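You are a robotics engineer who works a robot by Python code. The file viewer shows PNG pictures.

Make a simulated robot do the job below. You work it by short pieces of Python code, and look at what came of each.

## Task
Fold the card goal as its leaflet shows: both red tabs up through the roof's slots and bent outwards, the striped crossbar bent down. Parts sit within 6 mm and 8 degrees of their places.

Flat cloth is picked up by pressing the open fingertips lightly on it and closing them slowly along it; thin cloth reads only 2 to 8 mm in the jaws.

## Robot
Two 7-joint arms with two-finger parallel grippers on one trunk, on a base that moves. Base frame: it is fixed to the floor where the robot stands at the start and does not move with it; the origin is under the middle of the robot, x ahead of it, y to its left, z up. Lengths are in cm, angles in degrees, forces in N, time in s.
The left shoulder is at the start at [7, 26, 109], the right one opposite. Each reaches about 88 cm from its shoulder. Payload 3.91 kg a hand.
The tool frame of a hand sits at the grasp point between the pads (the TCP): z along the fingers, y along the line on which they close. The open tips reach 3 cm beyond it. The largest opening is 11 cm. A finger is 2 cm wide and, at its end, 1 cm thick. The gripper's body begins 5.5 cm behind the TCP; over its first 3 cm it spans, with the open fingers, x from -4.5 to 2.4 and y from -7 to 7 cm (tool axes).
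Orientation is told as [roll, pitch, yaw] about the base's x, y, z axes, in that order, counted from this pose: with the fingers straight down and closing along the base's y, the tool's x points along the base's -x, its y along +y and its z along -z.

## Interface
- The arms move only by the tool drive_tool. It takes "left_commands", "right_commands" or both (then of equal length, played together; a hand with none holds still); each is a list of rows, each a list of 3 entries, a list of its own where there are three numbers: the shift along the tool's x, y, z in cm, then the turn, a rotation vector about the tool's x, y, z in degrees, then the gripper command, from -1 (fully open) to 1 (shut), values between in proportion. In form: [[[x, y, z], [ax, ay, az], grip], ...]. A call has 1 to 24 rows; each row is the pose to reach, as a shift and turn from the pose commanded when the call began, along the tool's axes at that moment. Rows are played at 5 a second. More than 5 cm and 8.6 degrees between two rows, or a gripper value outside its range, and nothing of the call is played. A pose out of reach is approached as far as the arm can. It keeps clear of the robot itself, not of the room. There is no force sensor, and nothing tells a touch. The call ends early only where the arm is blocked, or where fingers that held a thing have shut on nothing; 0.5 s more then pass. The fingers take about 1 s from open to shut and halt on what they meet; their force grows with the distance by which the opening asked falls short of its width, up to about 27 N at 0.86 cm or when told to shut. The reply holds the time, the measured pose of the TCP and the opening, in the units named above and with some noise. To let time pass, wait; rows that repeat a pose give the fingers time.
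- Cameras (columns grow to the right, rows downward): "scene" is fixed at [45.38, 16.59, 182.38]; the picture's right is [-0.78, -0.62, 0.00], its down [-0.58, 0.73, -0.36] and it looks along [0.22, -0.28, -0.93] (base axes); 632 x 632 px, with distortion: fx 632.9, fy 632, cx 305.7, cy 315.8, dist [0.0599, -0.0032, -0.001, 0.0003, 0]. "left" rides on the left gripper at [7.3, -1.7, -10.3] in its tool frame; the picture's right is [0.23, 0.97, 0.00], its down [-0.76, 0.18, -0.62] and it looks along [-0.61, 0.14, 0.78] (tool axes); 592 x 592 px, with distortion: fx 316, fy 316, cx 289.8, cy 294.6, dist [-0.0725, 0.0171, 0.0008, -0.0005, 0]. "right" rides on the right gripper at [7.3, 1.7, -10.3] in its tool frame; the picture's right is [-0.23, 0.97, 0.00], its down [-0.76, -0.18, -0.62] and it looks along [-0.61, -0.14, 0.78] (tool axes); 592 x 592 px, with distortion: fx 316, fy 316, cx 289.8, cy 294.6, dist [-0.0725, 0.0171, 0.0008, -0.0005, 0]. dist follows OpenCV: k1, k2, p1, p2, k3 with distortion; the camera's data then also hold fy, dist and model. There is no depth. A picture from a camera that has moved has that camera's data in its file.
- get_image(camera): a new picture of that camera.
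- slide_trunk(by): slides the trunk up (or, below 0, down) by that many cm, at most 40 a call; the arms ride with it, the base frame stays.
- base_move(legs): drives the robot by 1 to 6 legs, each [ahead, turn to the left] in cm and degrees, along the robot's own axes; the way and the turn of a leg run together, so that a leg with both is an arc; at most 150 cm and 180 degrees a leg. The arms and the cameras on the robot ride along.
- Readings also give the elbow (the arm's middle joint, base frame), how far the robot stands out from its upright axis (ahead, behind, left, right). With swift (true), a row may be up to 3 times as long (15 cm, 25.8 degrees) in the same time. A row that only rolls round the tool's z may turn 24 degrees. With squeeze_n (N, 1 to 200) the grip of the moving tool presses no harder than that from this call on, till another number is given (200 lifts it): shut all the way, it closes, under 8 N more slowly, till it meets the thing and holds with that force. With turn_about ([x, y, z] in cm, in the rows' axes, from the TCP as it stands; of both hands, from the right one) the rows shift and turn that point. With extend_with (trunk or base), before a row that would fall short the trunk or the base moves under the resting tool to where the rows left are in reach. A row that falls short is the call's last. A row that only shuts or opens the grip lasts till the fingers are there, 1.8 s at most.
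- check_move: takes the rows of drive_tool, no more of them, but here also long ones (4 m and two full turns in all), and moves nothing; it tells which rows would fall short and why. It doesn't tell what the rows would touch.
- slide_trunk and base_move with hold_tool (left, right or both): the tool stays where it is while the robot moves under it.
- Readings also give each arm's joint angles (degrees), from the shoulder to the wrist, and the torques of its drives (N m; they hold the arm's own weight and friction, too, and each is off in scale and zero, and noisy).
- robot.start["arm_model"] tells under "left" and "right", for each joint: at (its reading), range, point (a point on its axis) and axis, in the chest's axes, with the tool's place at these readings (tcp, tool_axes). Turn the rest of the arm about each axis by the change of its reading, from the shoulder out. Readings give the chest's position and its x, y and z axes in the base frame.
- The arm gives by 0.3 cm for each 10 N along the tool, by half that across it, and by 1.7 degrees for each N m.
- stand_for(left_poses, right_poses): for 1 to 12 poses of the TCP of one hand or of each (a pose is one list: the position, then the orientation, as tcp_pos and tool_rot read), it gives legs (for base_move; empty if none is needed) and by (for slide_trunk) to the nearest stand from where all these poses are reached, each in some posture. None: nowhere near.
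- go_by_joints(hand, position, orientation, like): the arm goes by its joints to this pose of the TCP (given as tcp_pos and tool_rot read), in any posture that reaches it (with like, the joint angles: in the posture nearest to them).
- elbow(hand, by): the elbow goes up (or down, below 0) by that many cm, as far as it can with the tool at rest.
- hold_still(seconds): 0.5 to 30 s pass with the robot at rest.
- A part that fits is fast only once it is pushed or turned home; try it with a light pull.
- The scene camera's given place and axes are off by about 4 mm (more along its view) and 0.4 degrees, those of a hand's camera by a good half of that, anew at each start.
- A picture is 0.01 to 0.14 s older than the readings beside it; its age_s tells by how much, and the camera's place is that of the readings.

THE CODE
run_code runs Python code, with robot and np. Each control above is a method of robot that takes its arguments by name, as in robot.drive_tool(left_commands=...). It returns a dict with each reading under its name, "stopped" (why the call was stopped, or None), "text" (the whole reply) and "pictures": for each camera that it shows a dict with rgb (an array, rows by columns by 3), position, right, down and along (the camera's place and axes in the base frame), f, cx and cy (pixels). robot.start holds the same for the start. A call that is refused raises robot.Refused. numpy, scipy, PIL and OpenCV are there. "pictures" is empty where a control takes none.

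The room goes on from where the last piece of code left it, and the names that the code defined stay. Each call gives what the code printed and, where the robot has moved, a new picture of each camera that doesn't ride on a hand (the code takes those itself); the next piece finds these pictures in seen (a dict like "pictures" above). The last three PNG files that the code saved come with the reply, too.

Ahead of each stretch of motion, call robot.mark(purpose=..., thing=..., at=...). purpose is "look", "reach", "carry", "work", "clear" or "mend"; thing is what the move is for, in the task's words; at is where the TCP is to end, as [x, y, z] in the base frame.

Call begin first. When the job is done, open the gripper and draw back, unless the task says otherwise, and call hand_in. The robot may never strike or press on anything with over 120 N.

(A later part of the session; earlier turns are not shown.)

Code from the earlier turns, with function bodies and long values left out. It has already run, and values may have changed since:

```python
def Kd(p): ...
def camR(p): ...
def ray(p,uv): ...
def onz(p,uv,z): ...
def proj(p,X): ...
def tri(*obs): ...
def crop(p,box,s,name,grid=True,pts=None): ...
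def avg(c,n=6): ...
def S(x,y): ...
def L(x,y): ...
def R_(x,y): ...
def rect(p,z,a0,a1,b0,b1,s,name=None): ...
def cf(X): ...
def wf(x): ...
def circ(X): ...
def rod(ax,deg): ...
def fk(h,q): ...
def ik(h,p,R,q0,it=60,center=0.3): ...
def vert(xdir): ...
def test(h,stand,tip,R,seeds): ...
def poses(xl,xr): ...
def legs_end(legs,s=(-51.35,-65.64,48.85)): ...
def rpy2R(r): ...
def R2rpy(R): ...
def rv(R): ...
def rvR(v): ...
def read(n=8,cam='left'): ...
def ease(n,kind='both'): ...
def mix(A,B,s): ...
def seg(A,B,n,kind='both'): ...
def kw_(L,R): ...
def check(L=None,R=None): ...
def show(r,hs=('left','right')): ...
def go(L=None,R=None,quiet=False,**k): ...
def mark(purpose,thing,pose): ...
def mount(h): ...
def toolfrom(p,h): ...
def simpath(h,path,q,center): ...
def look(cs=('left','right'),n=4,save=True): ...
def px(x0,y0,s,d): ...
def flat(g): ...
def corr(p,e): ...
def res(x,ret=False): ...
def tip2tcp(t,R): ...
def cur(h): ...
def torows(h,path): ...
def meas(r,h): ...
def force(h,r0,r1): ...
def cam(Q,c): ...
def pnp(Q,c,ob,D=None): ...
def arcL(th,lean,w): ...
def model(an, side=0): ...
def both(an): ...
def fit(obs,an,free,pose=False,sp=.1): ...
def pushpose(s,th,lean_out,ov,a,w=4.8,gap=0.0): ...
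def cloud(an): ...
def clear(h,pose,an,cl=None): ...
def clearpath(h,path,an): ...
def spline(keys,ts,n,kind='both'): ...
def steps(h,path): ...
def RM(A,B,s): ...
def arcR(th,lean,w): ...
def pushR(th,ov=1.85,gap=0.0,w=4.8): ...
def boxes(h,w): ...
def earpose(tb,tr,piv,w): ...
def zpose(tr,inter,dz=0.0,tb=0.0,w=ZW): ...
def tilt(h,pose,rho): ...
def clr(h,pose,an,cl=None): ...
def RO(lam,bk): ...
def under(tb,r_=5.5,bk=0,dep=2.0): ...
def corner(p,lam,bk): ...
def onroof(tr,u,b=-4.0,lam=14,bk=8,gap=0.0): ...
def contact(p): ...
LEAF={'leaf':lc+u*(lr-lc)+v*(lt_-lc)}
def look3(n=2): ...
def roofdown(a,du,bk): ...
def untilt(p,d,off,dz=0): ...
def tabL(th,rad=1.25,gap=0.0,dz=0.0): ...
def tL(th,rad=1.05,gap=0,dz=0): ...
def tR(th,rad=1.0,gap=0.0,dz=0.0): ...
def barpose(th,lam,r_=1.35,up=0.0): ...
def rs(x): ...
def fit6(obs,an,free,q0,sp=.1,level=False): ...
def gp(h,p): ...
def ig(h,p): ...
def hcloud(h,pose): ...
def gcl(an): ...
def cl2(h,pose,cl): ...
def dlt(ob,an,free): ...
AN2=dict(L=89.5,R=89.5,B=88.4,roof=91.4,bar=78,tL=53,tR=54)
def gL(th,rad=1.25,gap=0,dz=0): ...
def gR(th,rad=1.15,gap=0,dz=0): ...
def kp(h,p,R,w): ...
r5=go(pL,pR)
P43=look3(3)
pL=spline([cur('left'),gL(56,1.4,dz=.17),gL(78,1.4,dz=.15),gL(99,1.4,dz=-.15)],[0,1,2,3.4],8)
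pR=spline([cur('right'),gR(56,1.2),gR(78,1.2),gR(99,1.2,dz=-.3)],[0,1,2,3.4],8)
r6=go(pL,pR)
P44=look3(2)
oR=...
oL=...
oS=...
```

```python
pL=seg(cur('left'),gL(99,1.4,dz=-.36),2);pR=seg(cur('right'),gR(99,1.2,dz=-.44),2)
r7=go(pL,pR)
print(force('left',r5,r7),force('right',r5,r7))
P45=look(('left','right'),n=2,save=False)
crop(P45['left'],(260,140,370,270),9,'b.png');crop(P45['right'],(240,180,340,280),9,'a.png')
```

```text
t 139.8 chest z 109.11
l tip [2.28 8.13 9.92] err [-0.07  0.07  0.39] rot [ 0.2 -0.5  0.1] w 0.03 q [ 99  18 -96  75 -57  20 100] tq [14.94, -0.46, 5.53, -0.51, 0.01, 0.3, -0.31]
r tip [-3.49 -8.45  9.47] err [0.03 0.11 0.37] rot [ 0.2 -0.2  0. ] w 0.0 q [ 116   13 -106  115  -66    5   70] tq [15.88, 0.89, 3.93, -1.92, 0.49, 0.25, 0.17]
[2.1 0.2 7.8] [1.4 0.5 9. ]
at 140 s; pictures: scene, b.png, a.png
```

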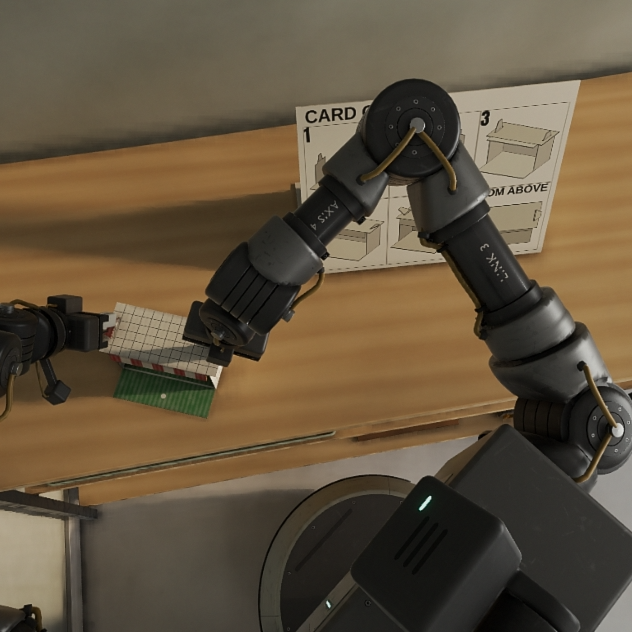

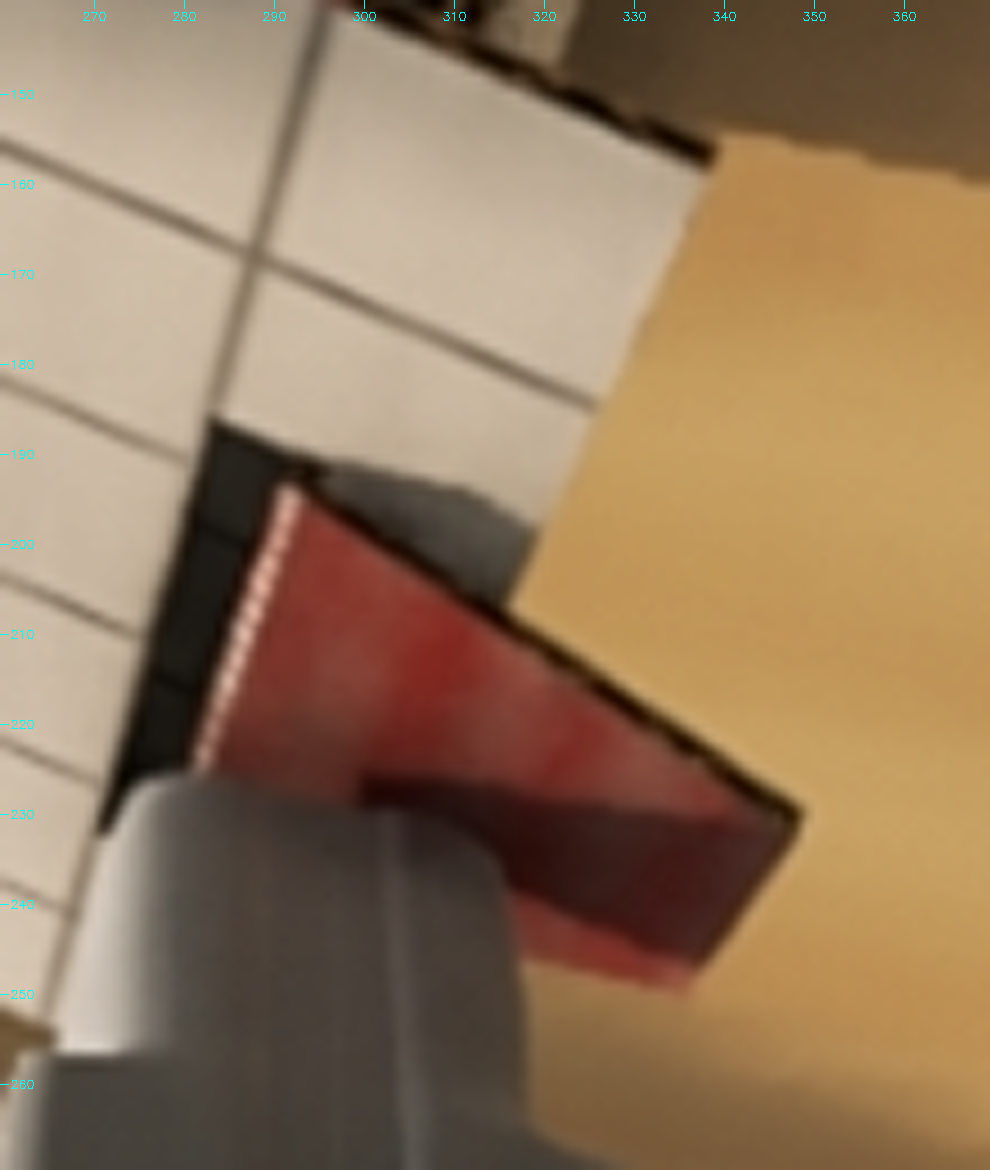

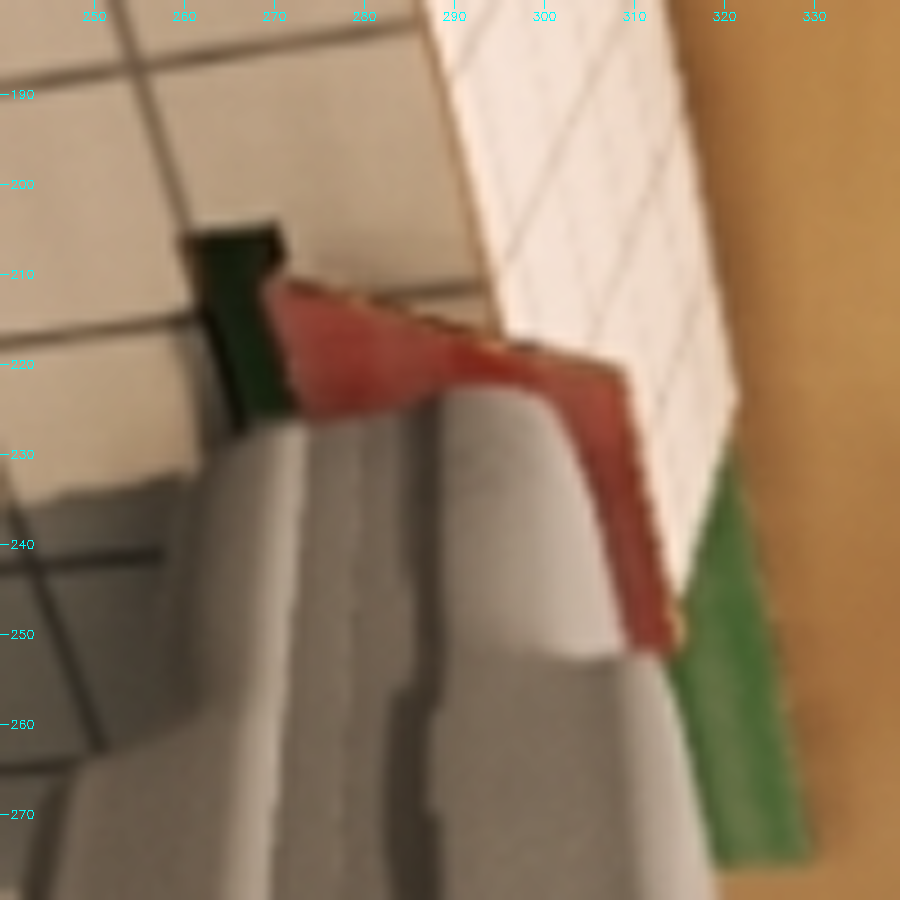

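```python
r8=robot.hold_still(seconds=25)
print(force('left',r5,r8),force('right',r5,r8))
pL=spline([cur('left'),gL(80,1.4,dz=.15),gL(53,1.25,gap=.45,dz=.2)],[0,1,2],5)
pR=spline([cur('right'),gR(80,1.2),gR(53,1.15,gap=.7,dz=.1)],[0,1,2],5)
mark('clear','both red tabs',pL[-1])
r9=go(pL,pR)
P46=look3(3)
```

```text
[2.9 1.2 6.6] [0.4 1.8 6.4]
t 166.5 chest z 109.02
l tip [ 2.02  7.15 11.28] err [-0.06  0.   -0.06] rot [ 0.3 -0.1  0.1] w 0.03 q [101  18 -97  77 -57  21 103] tq [19.63, -1.15, 9.19, -1.53, 1.26, 0.41, -0.31]
r tip [-3.24 -7.51 10.95] err [ 0.01  0.1  -0.06] rot [-0.1  0.   0.1] w 0.0 q [ 117   13 -105  113  -66    8   69] tq [19.8, 3.1, 5.95, -3.18, 0.51, -0.22, 0.15]
at 166 s; pictures: scene, a.png, b.png, c.png
```

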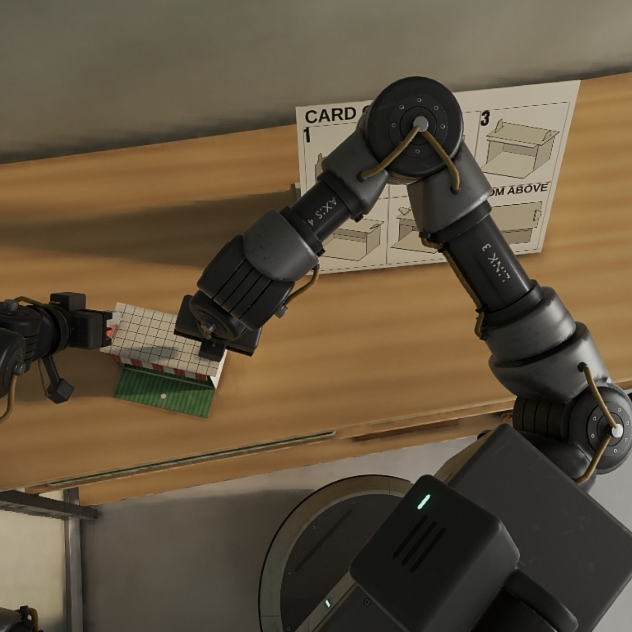

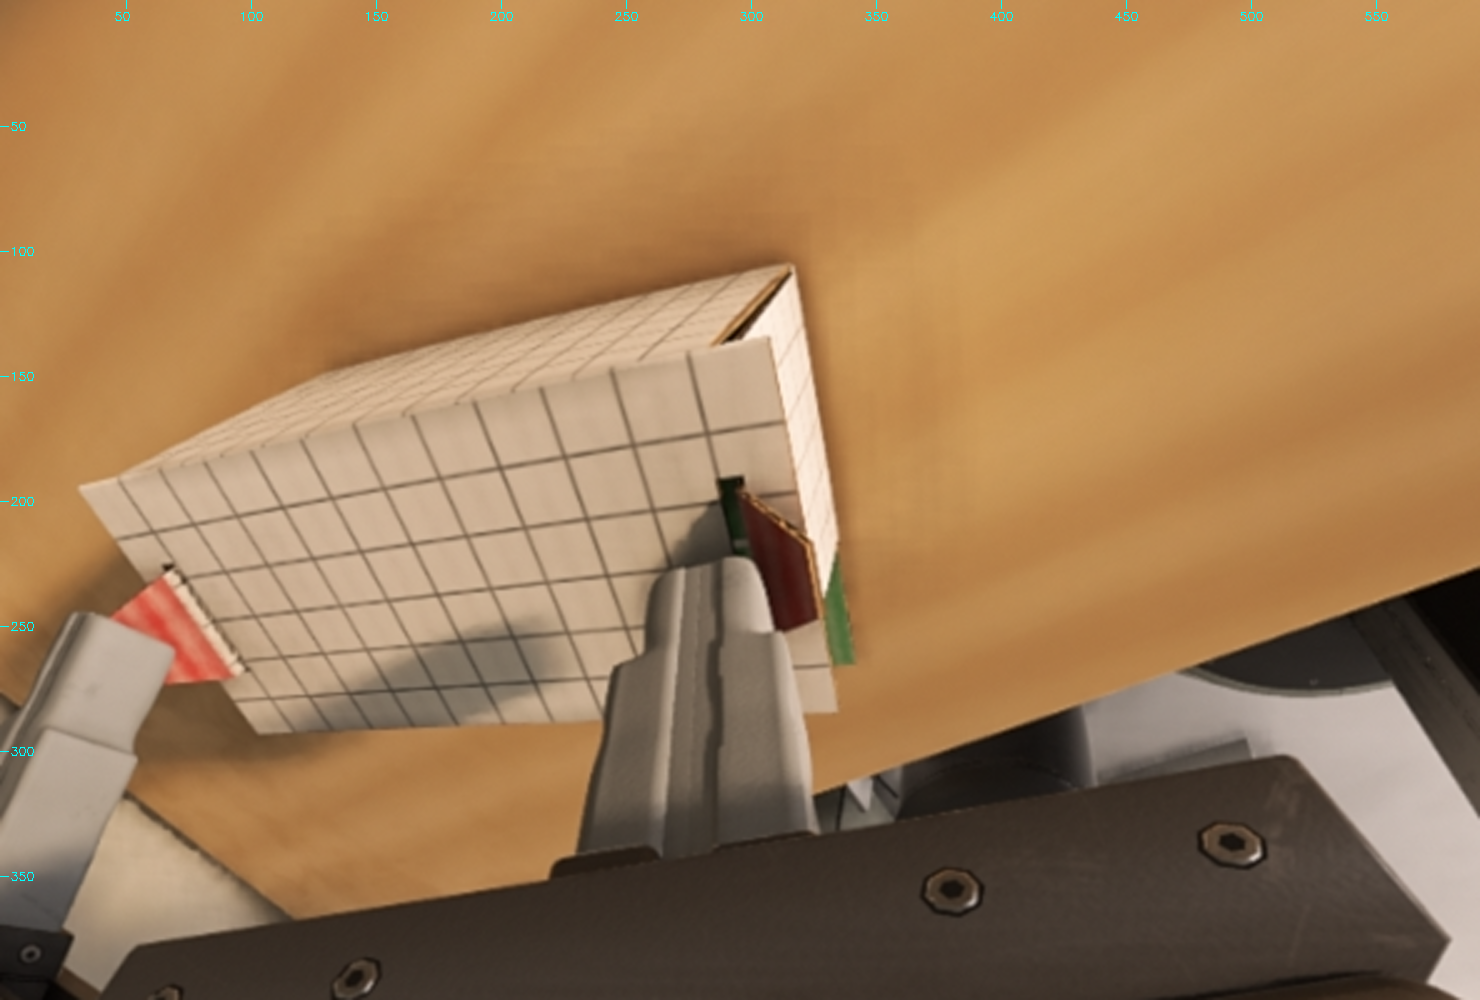

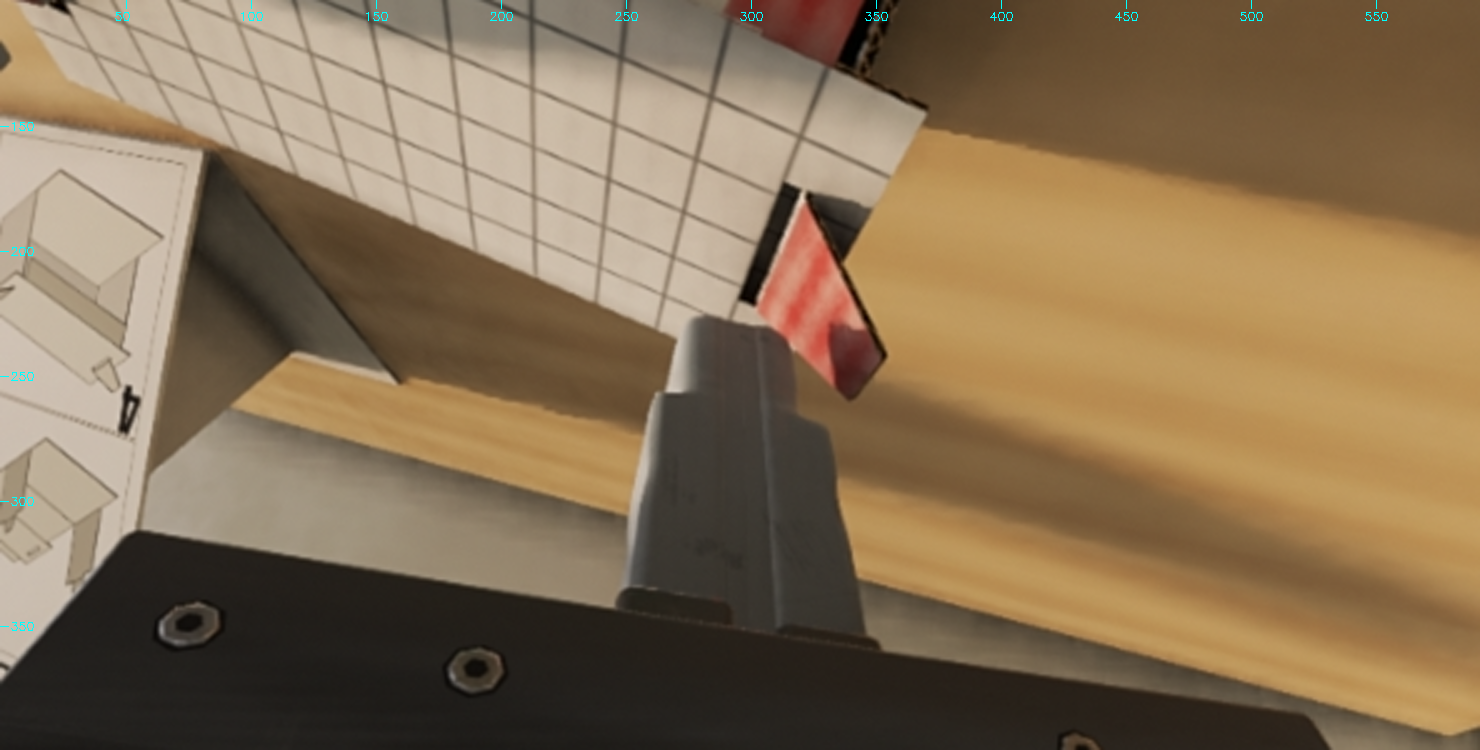

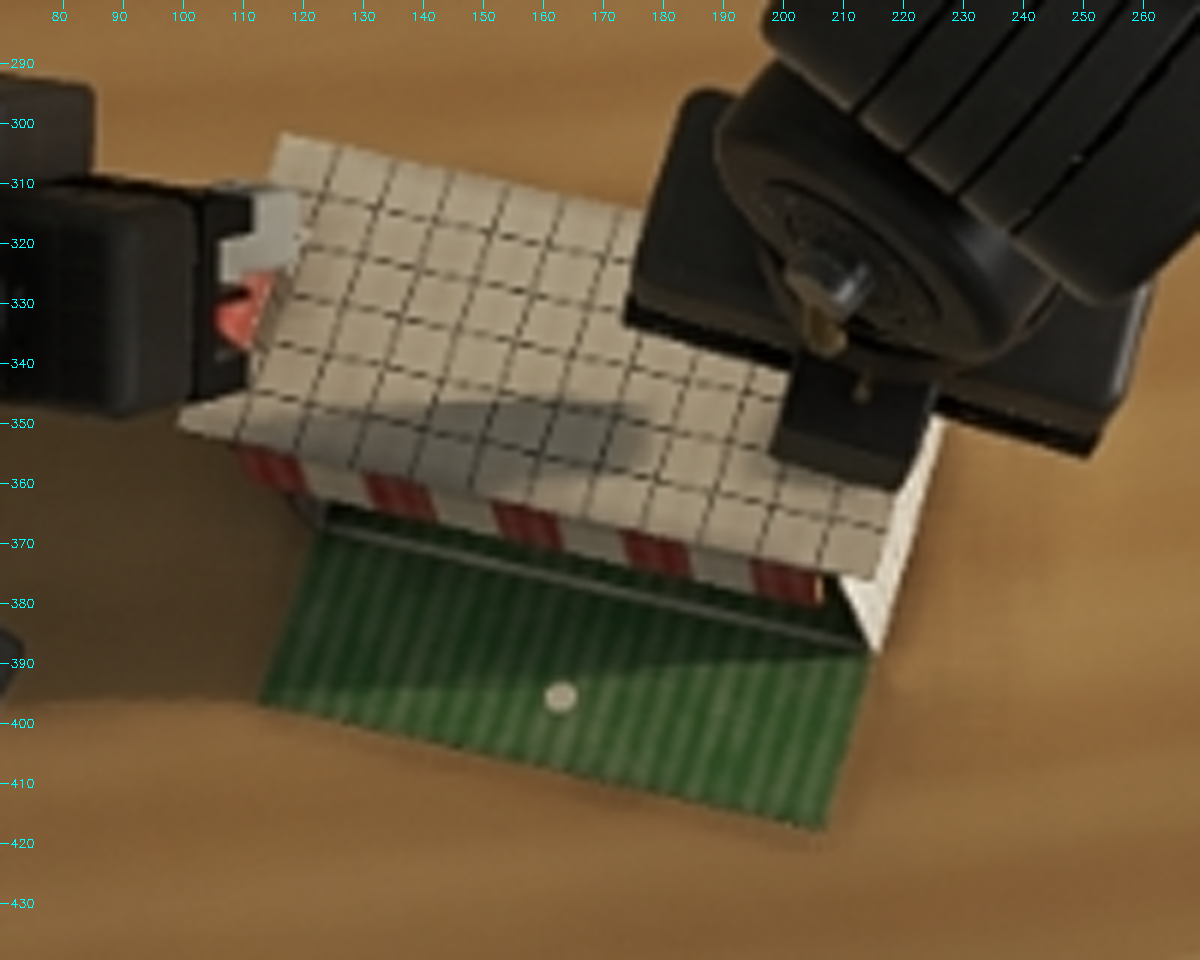

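```python
oR=px(0,0,2.5,{"roofRn'":(769,338),"roofRf'":(836,711),"roofLn'":(78,488),"roofLf'":(258,734),'RTb':(739,490),'RTtb':(807,548),'RTtf':(818,618),"BR'":(794,263),'FR':(854,663),'LTf':(231,679)})
oL=px(0,100,2.5,{"roofLf'":(926,112),"roofRn'":(70,81),'LTf':(806,198),'LTtf':(883,359),'LTtb':(850,401),"barLn'":(835,68),'LTb':(758,305)})
oS=px(70,280,6,{"roofLn'":(283,131),"roofLf'":(176,426),"roofRf'":(872,578),"barLf'":(247,483),"barRf'":(818,605),'FR':(823,830),'FL':(257,703),'dot':(560,696)})
for c,o in (('right',oR),('left',oL)):
    f=fit6([(P46,c,o)],AN2,['tR','R'] if c=='right' else ['tL'],[2.8,-1.3,0,0,0,-15.6],sp=.001)
f=fit6([(P46,'left',oL),(P46,'right',oR),(P46,'scene',oS)],AN2,['L','R','B','roof','bar','tL','tR'],[2.8,-1.3,0,0,0,-15.6],level=True)
```

```text
{'tR': (51.8, 1.8), 'R': (88.8, 0.2)} pose [  2.63  -1.29   0.1    0.25  -0.43 -15.81] rms 1.36 cam shift [array([ 0., -0., -0.])]
{'tL': (53.4, 0.7)} pose [  2.46  -1.33   0.05  -1.05   2.52 -15.61] rms 1.2 cam shift [array([ 0.,  0., -0.])]
{'L': (88.9, 0.2), 'R': (88.7, 0.2), 'B': (88.0, 0.2), 'roof': (91.3, 0.3), 'bar': (76.5, 1.5), 'tL': (52.5, 0.7), 'tR': (51.7, 1.8)} pose [  2.72  -1.26   0.01  -0.01  -0.02 -15.67] rms 1.22 cam shift [array([-0.16,  0.05, -0.07]), array([ 0.21,  0.04, -0.04]), array([-0.  , -0.01, -0.  ])]
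at 166 s; pictures: none, as the robot has not moved
```

```python
A=cur('left');B=cur('right')
pL=spline([A,(A[0]+[-1.2,.8,3.2],A[1],0.5),(A[0]+[-9,7,13],A[1],11.0)],[0,1,3.2],10)
pR=spline([B,(B[0]+[-.4,-.8,3.2],B[1],0.5),(B[0]+[-3,-5,13],B[1],11.0)],[0,1,3.2],10)
cl=gcl(AN2)
cs=[min(cl2(h,p,cl)[0] for p in pa) for h,pa in (('left',pL),('right',pR))]+[min(cl2('right',p,LEAF)[0] for p in pR)]
txt=robot.check_move(**kw_(pL,pR)[0])['text'];print(cs,txt,steps('left',pL),steps('right',pR))
if 'every row is in reach' in txt and min(c[0] for c in cs)>.6:
    mark('clear','card goal',pR[-1]);r10=go(pL,pR,squeeze_n=200)
    P47=look3(3)
```

```text
[(0.99, 'tL', 'tip+'), (1.27, 'tR', 'tip+'), (18.92, 'leaf', 'cam')] every row is in reach (np.float64(0.0), np.float64(2.5)) (np.float64(0.0), np.float64(1.9))
t 168.9 chest z 109.05
l tip [-7.03 14.25 24.4 ] err [-0.12  0.1   0.06] rot [ 0.2 -0.   0.1] w 10.98 q [115  30 -94  78 -70  35  96] tq [18.23, -2.59, 8.37, -2.0, 1.03, 0.5, -0.28]
r tip [ -6.2  -12.44  24.09] err [0.05 0.17 0.09] rot [ 0.2 -0.2  0.1] w 11.0 q [132  18 -95 118 -72  25  74] tq [16.11, 1.97, 5.2, -5.2, 0.33, -0.17, 0.14]
at 169 s; pictures: scene, a.png, b.png, c.png
```

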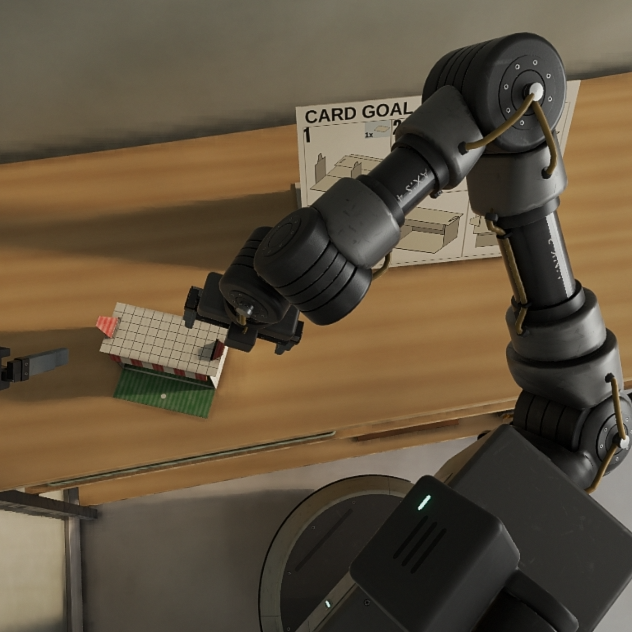

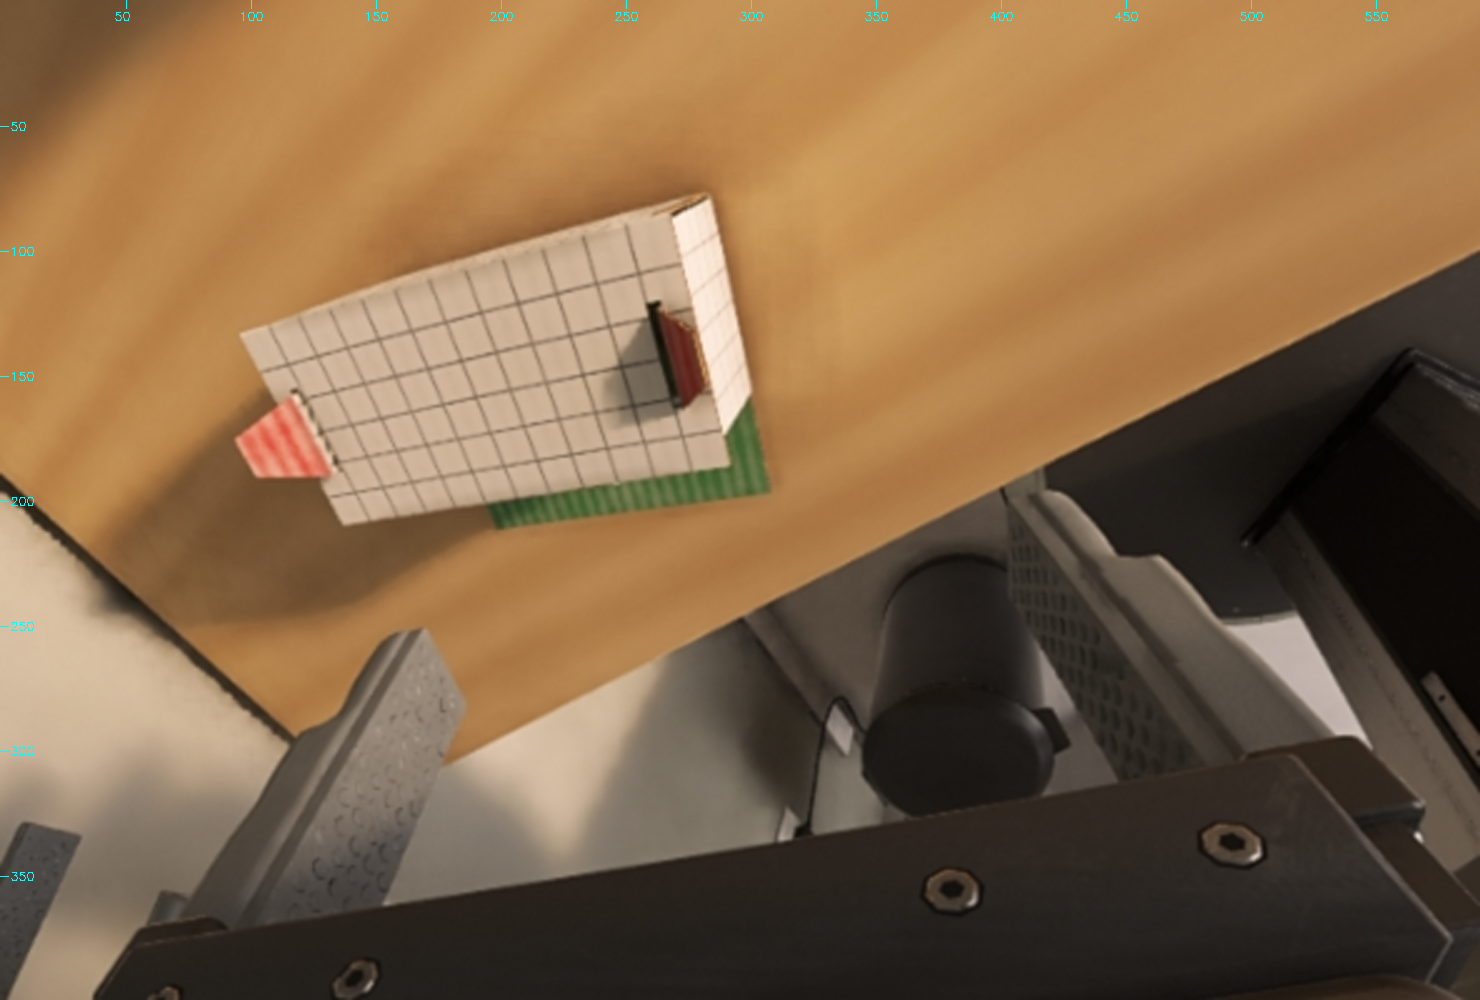

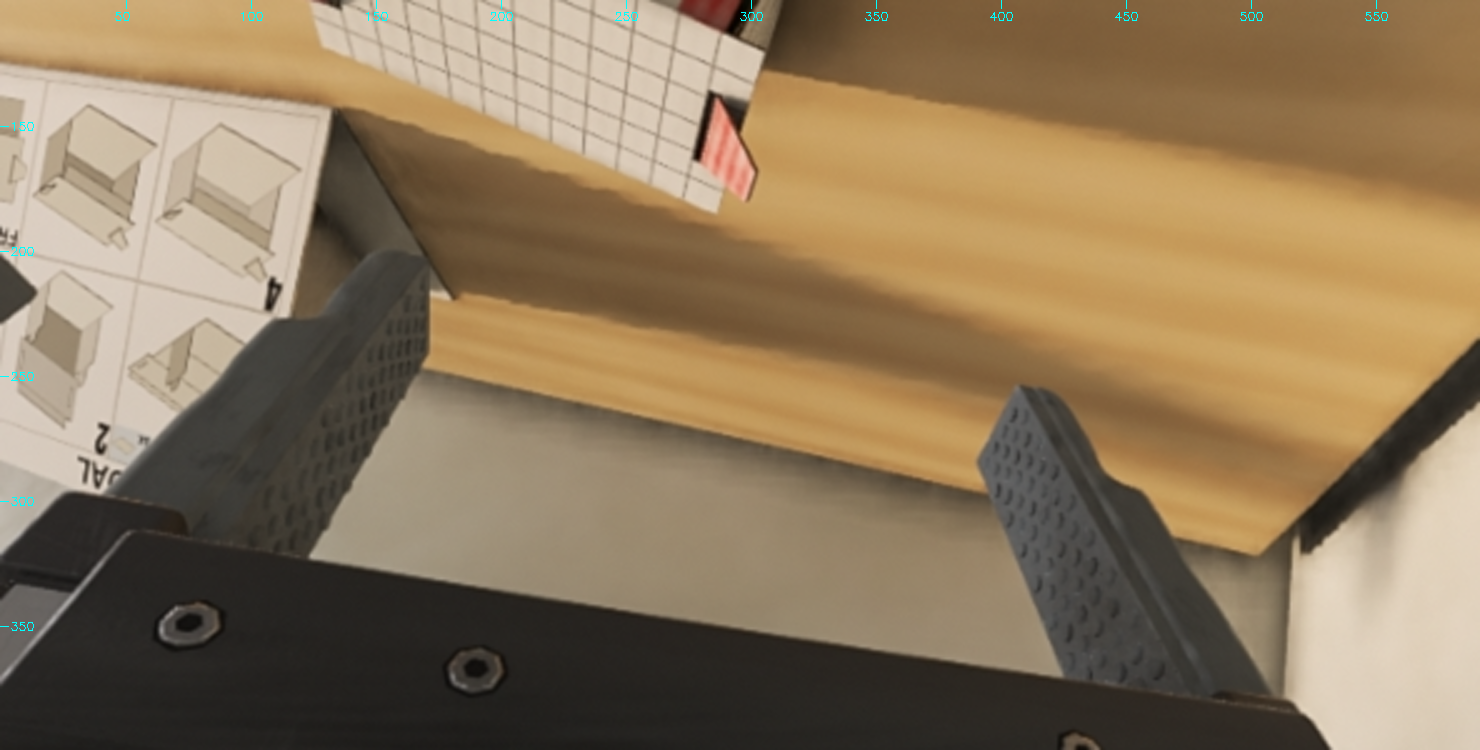

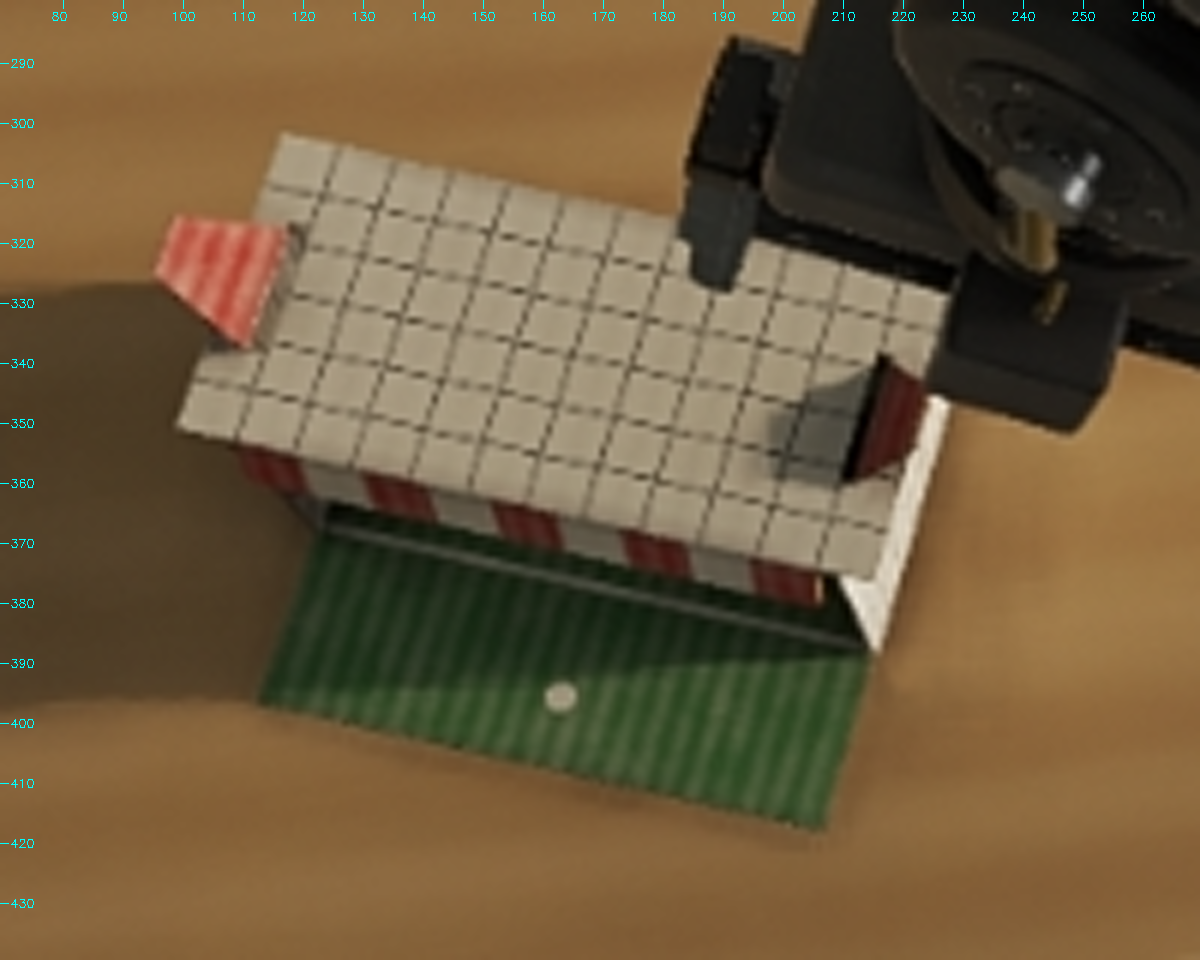

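Request:
hand_in()

```text
Handed in.
```

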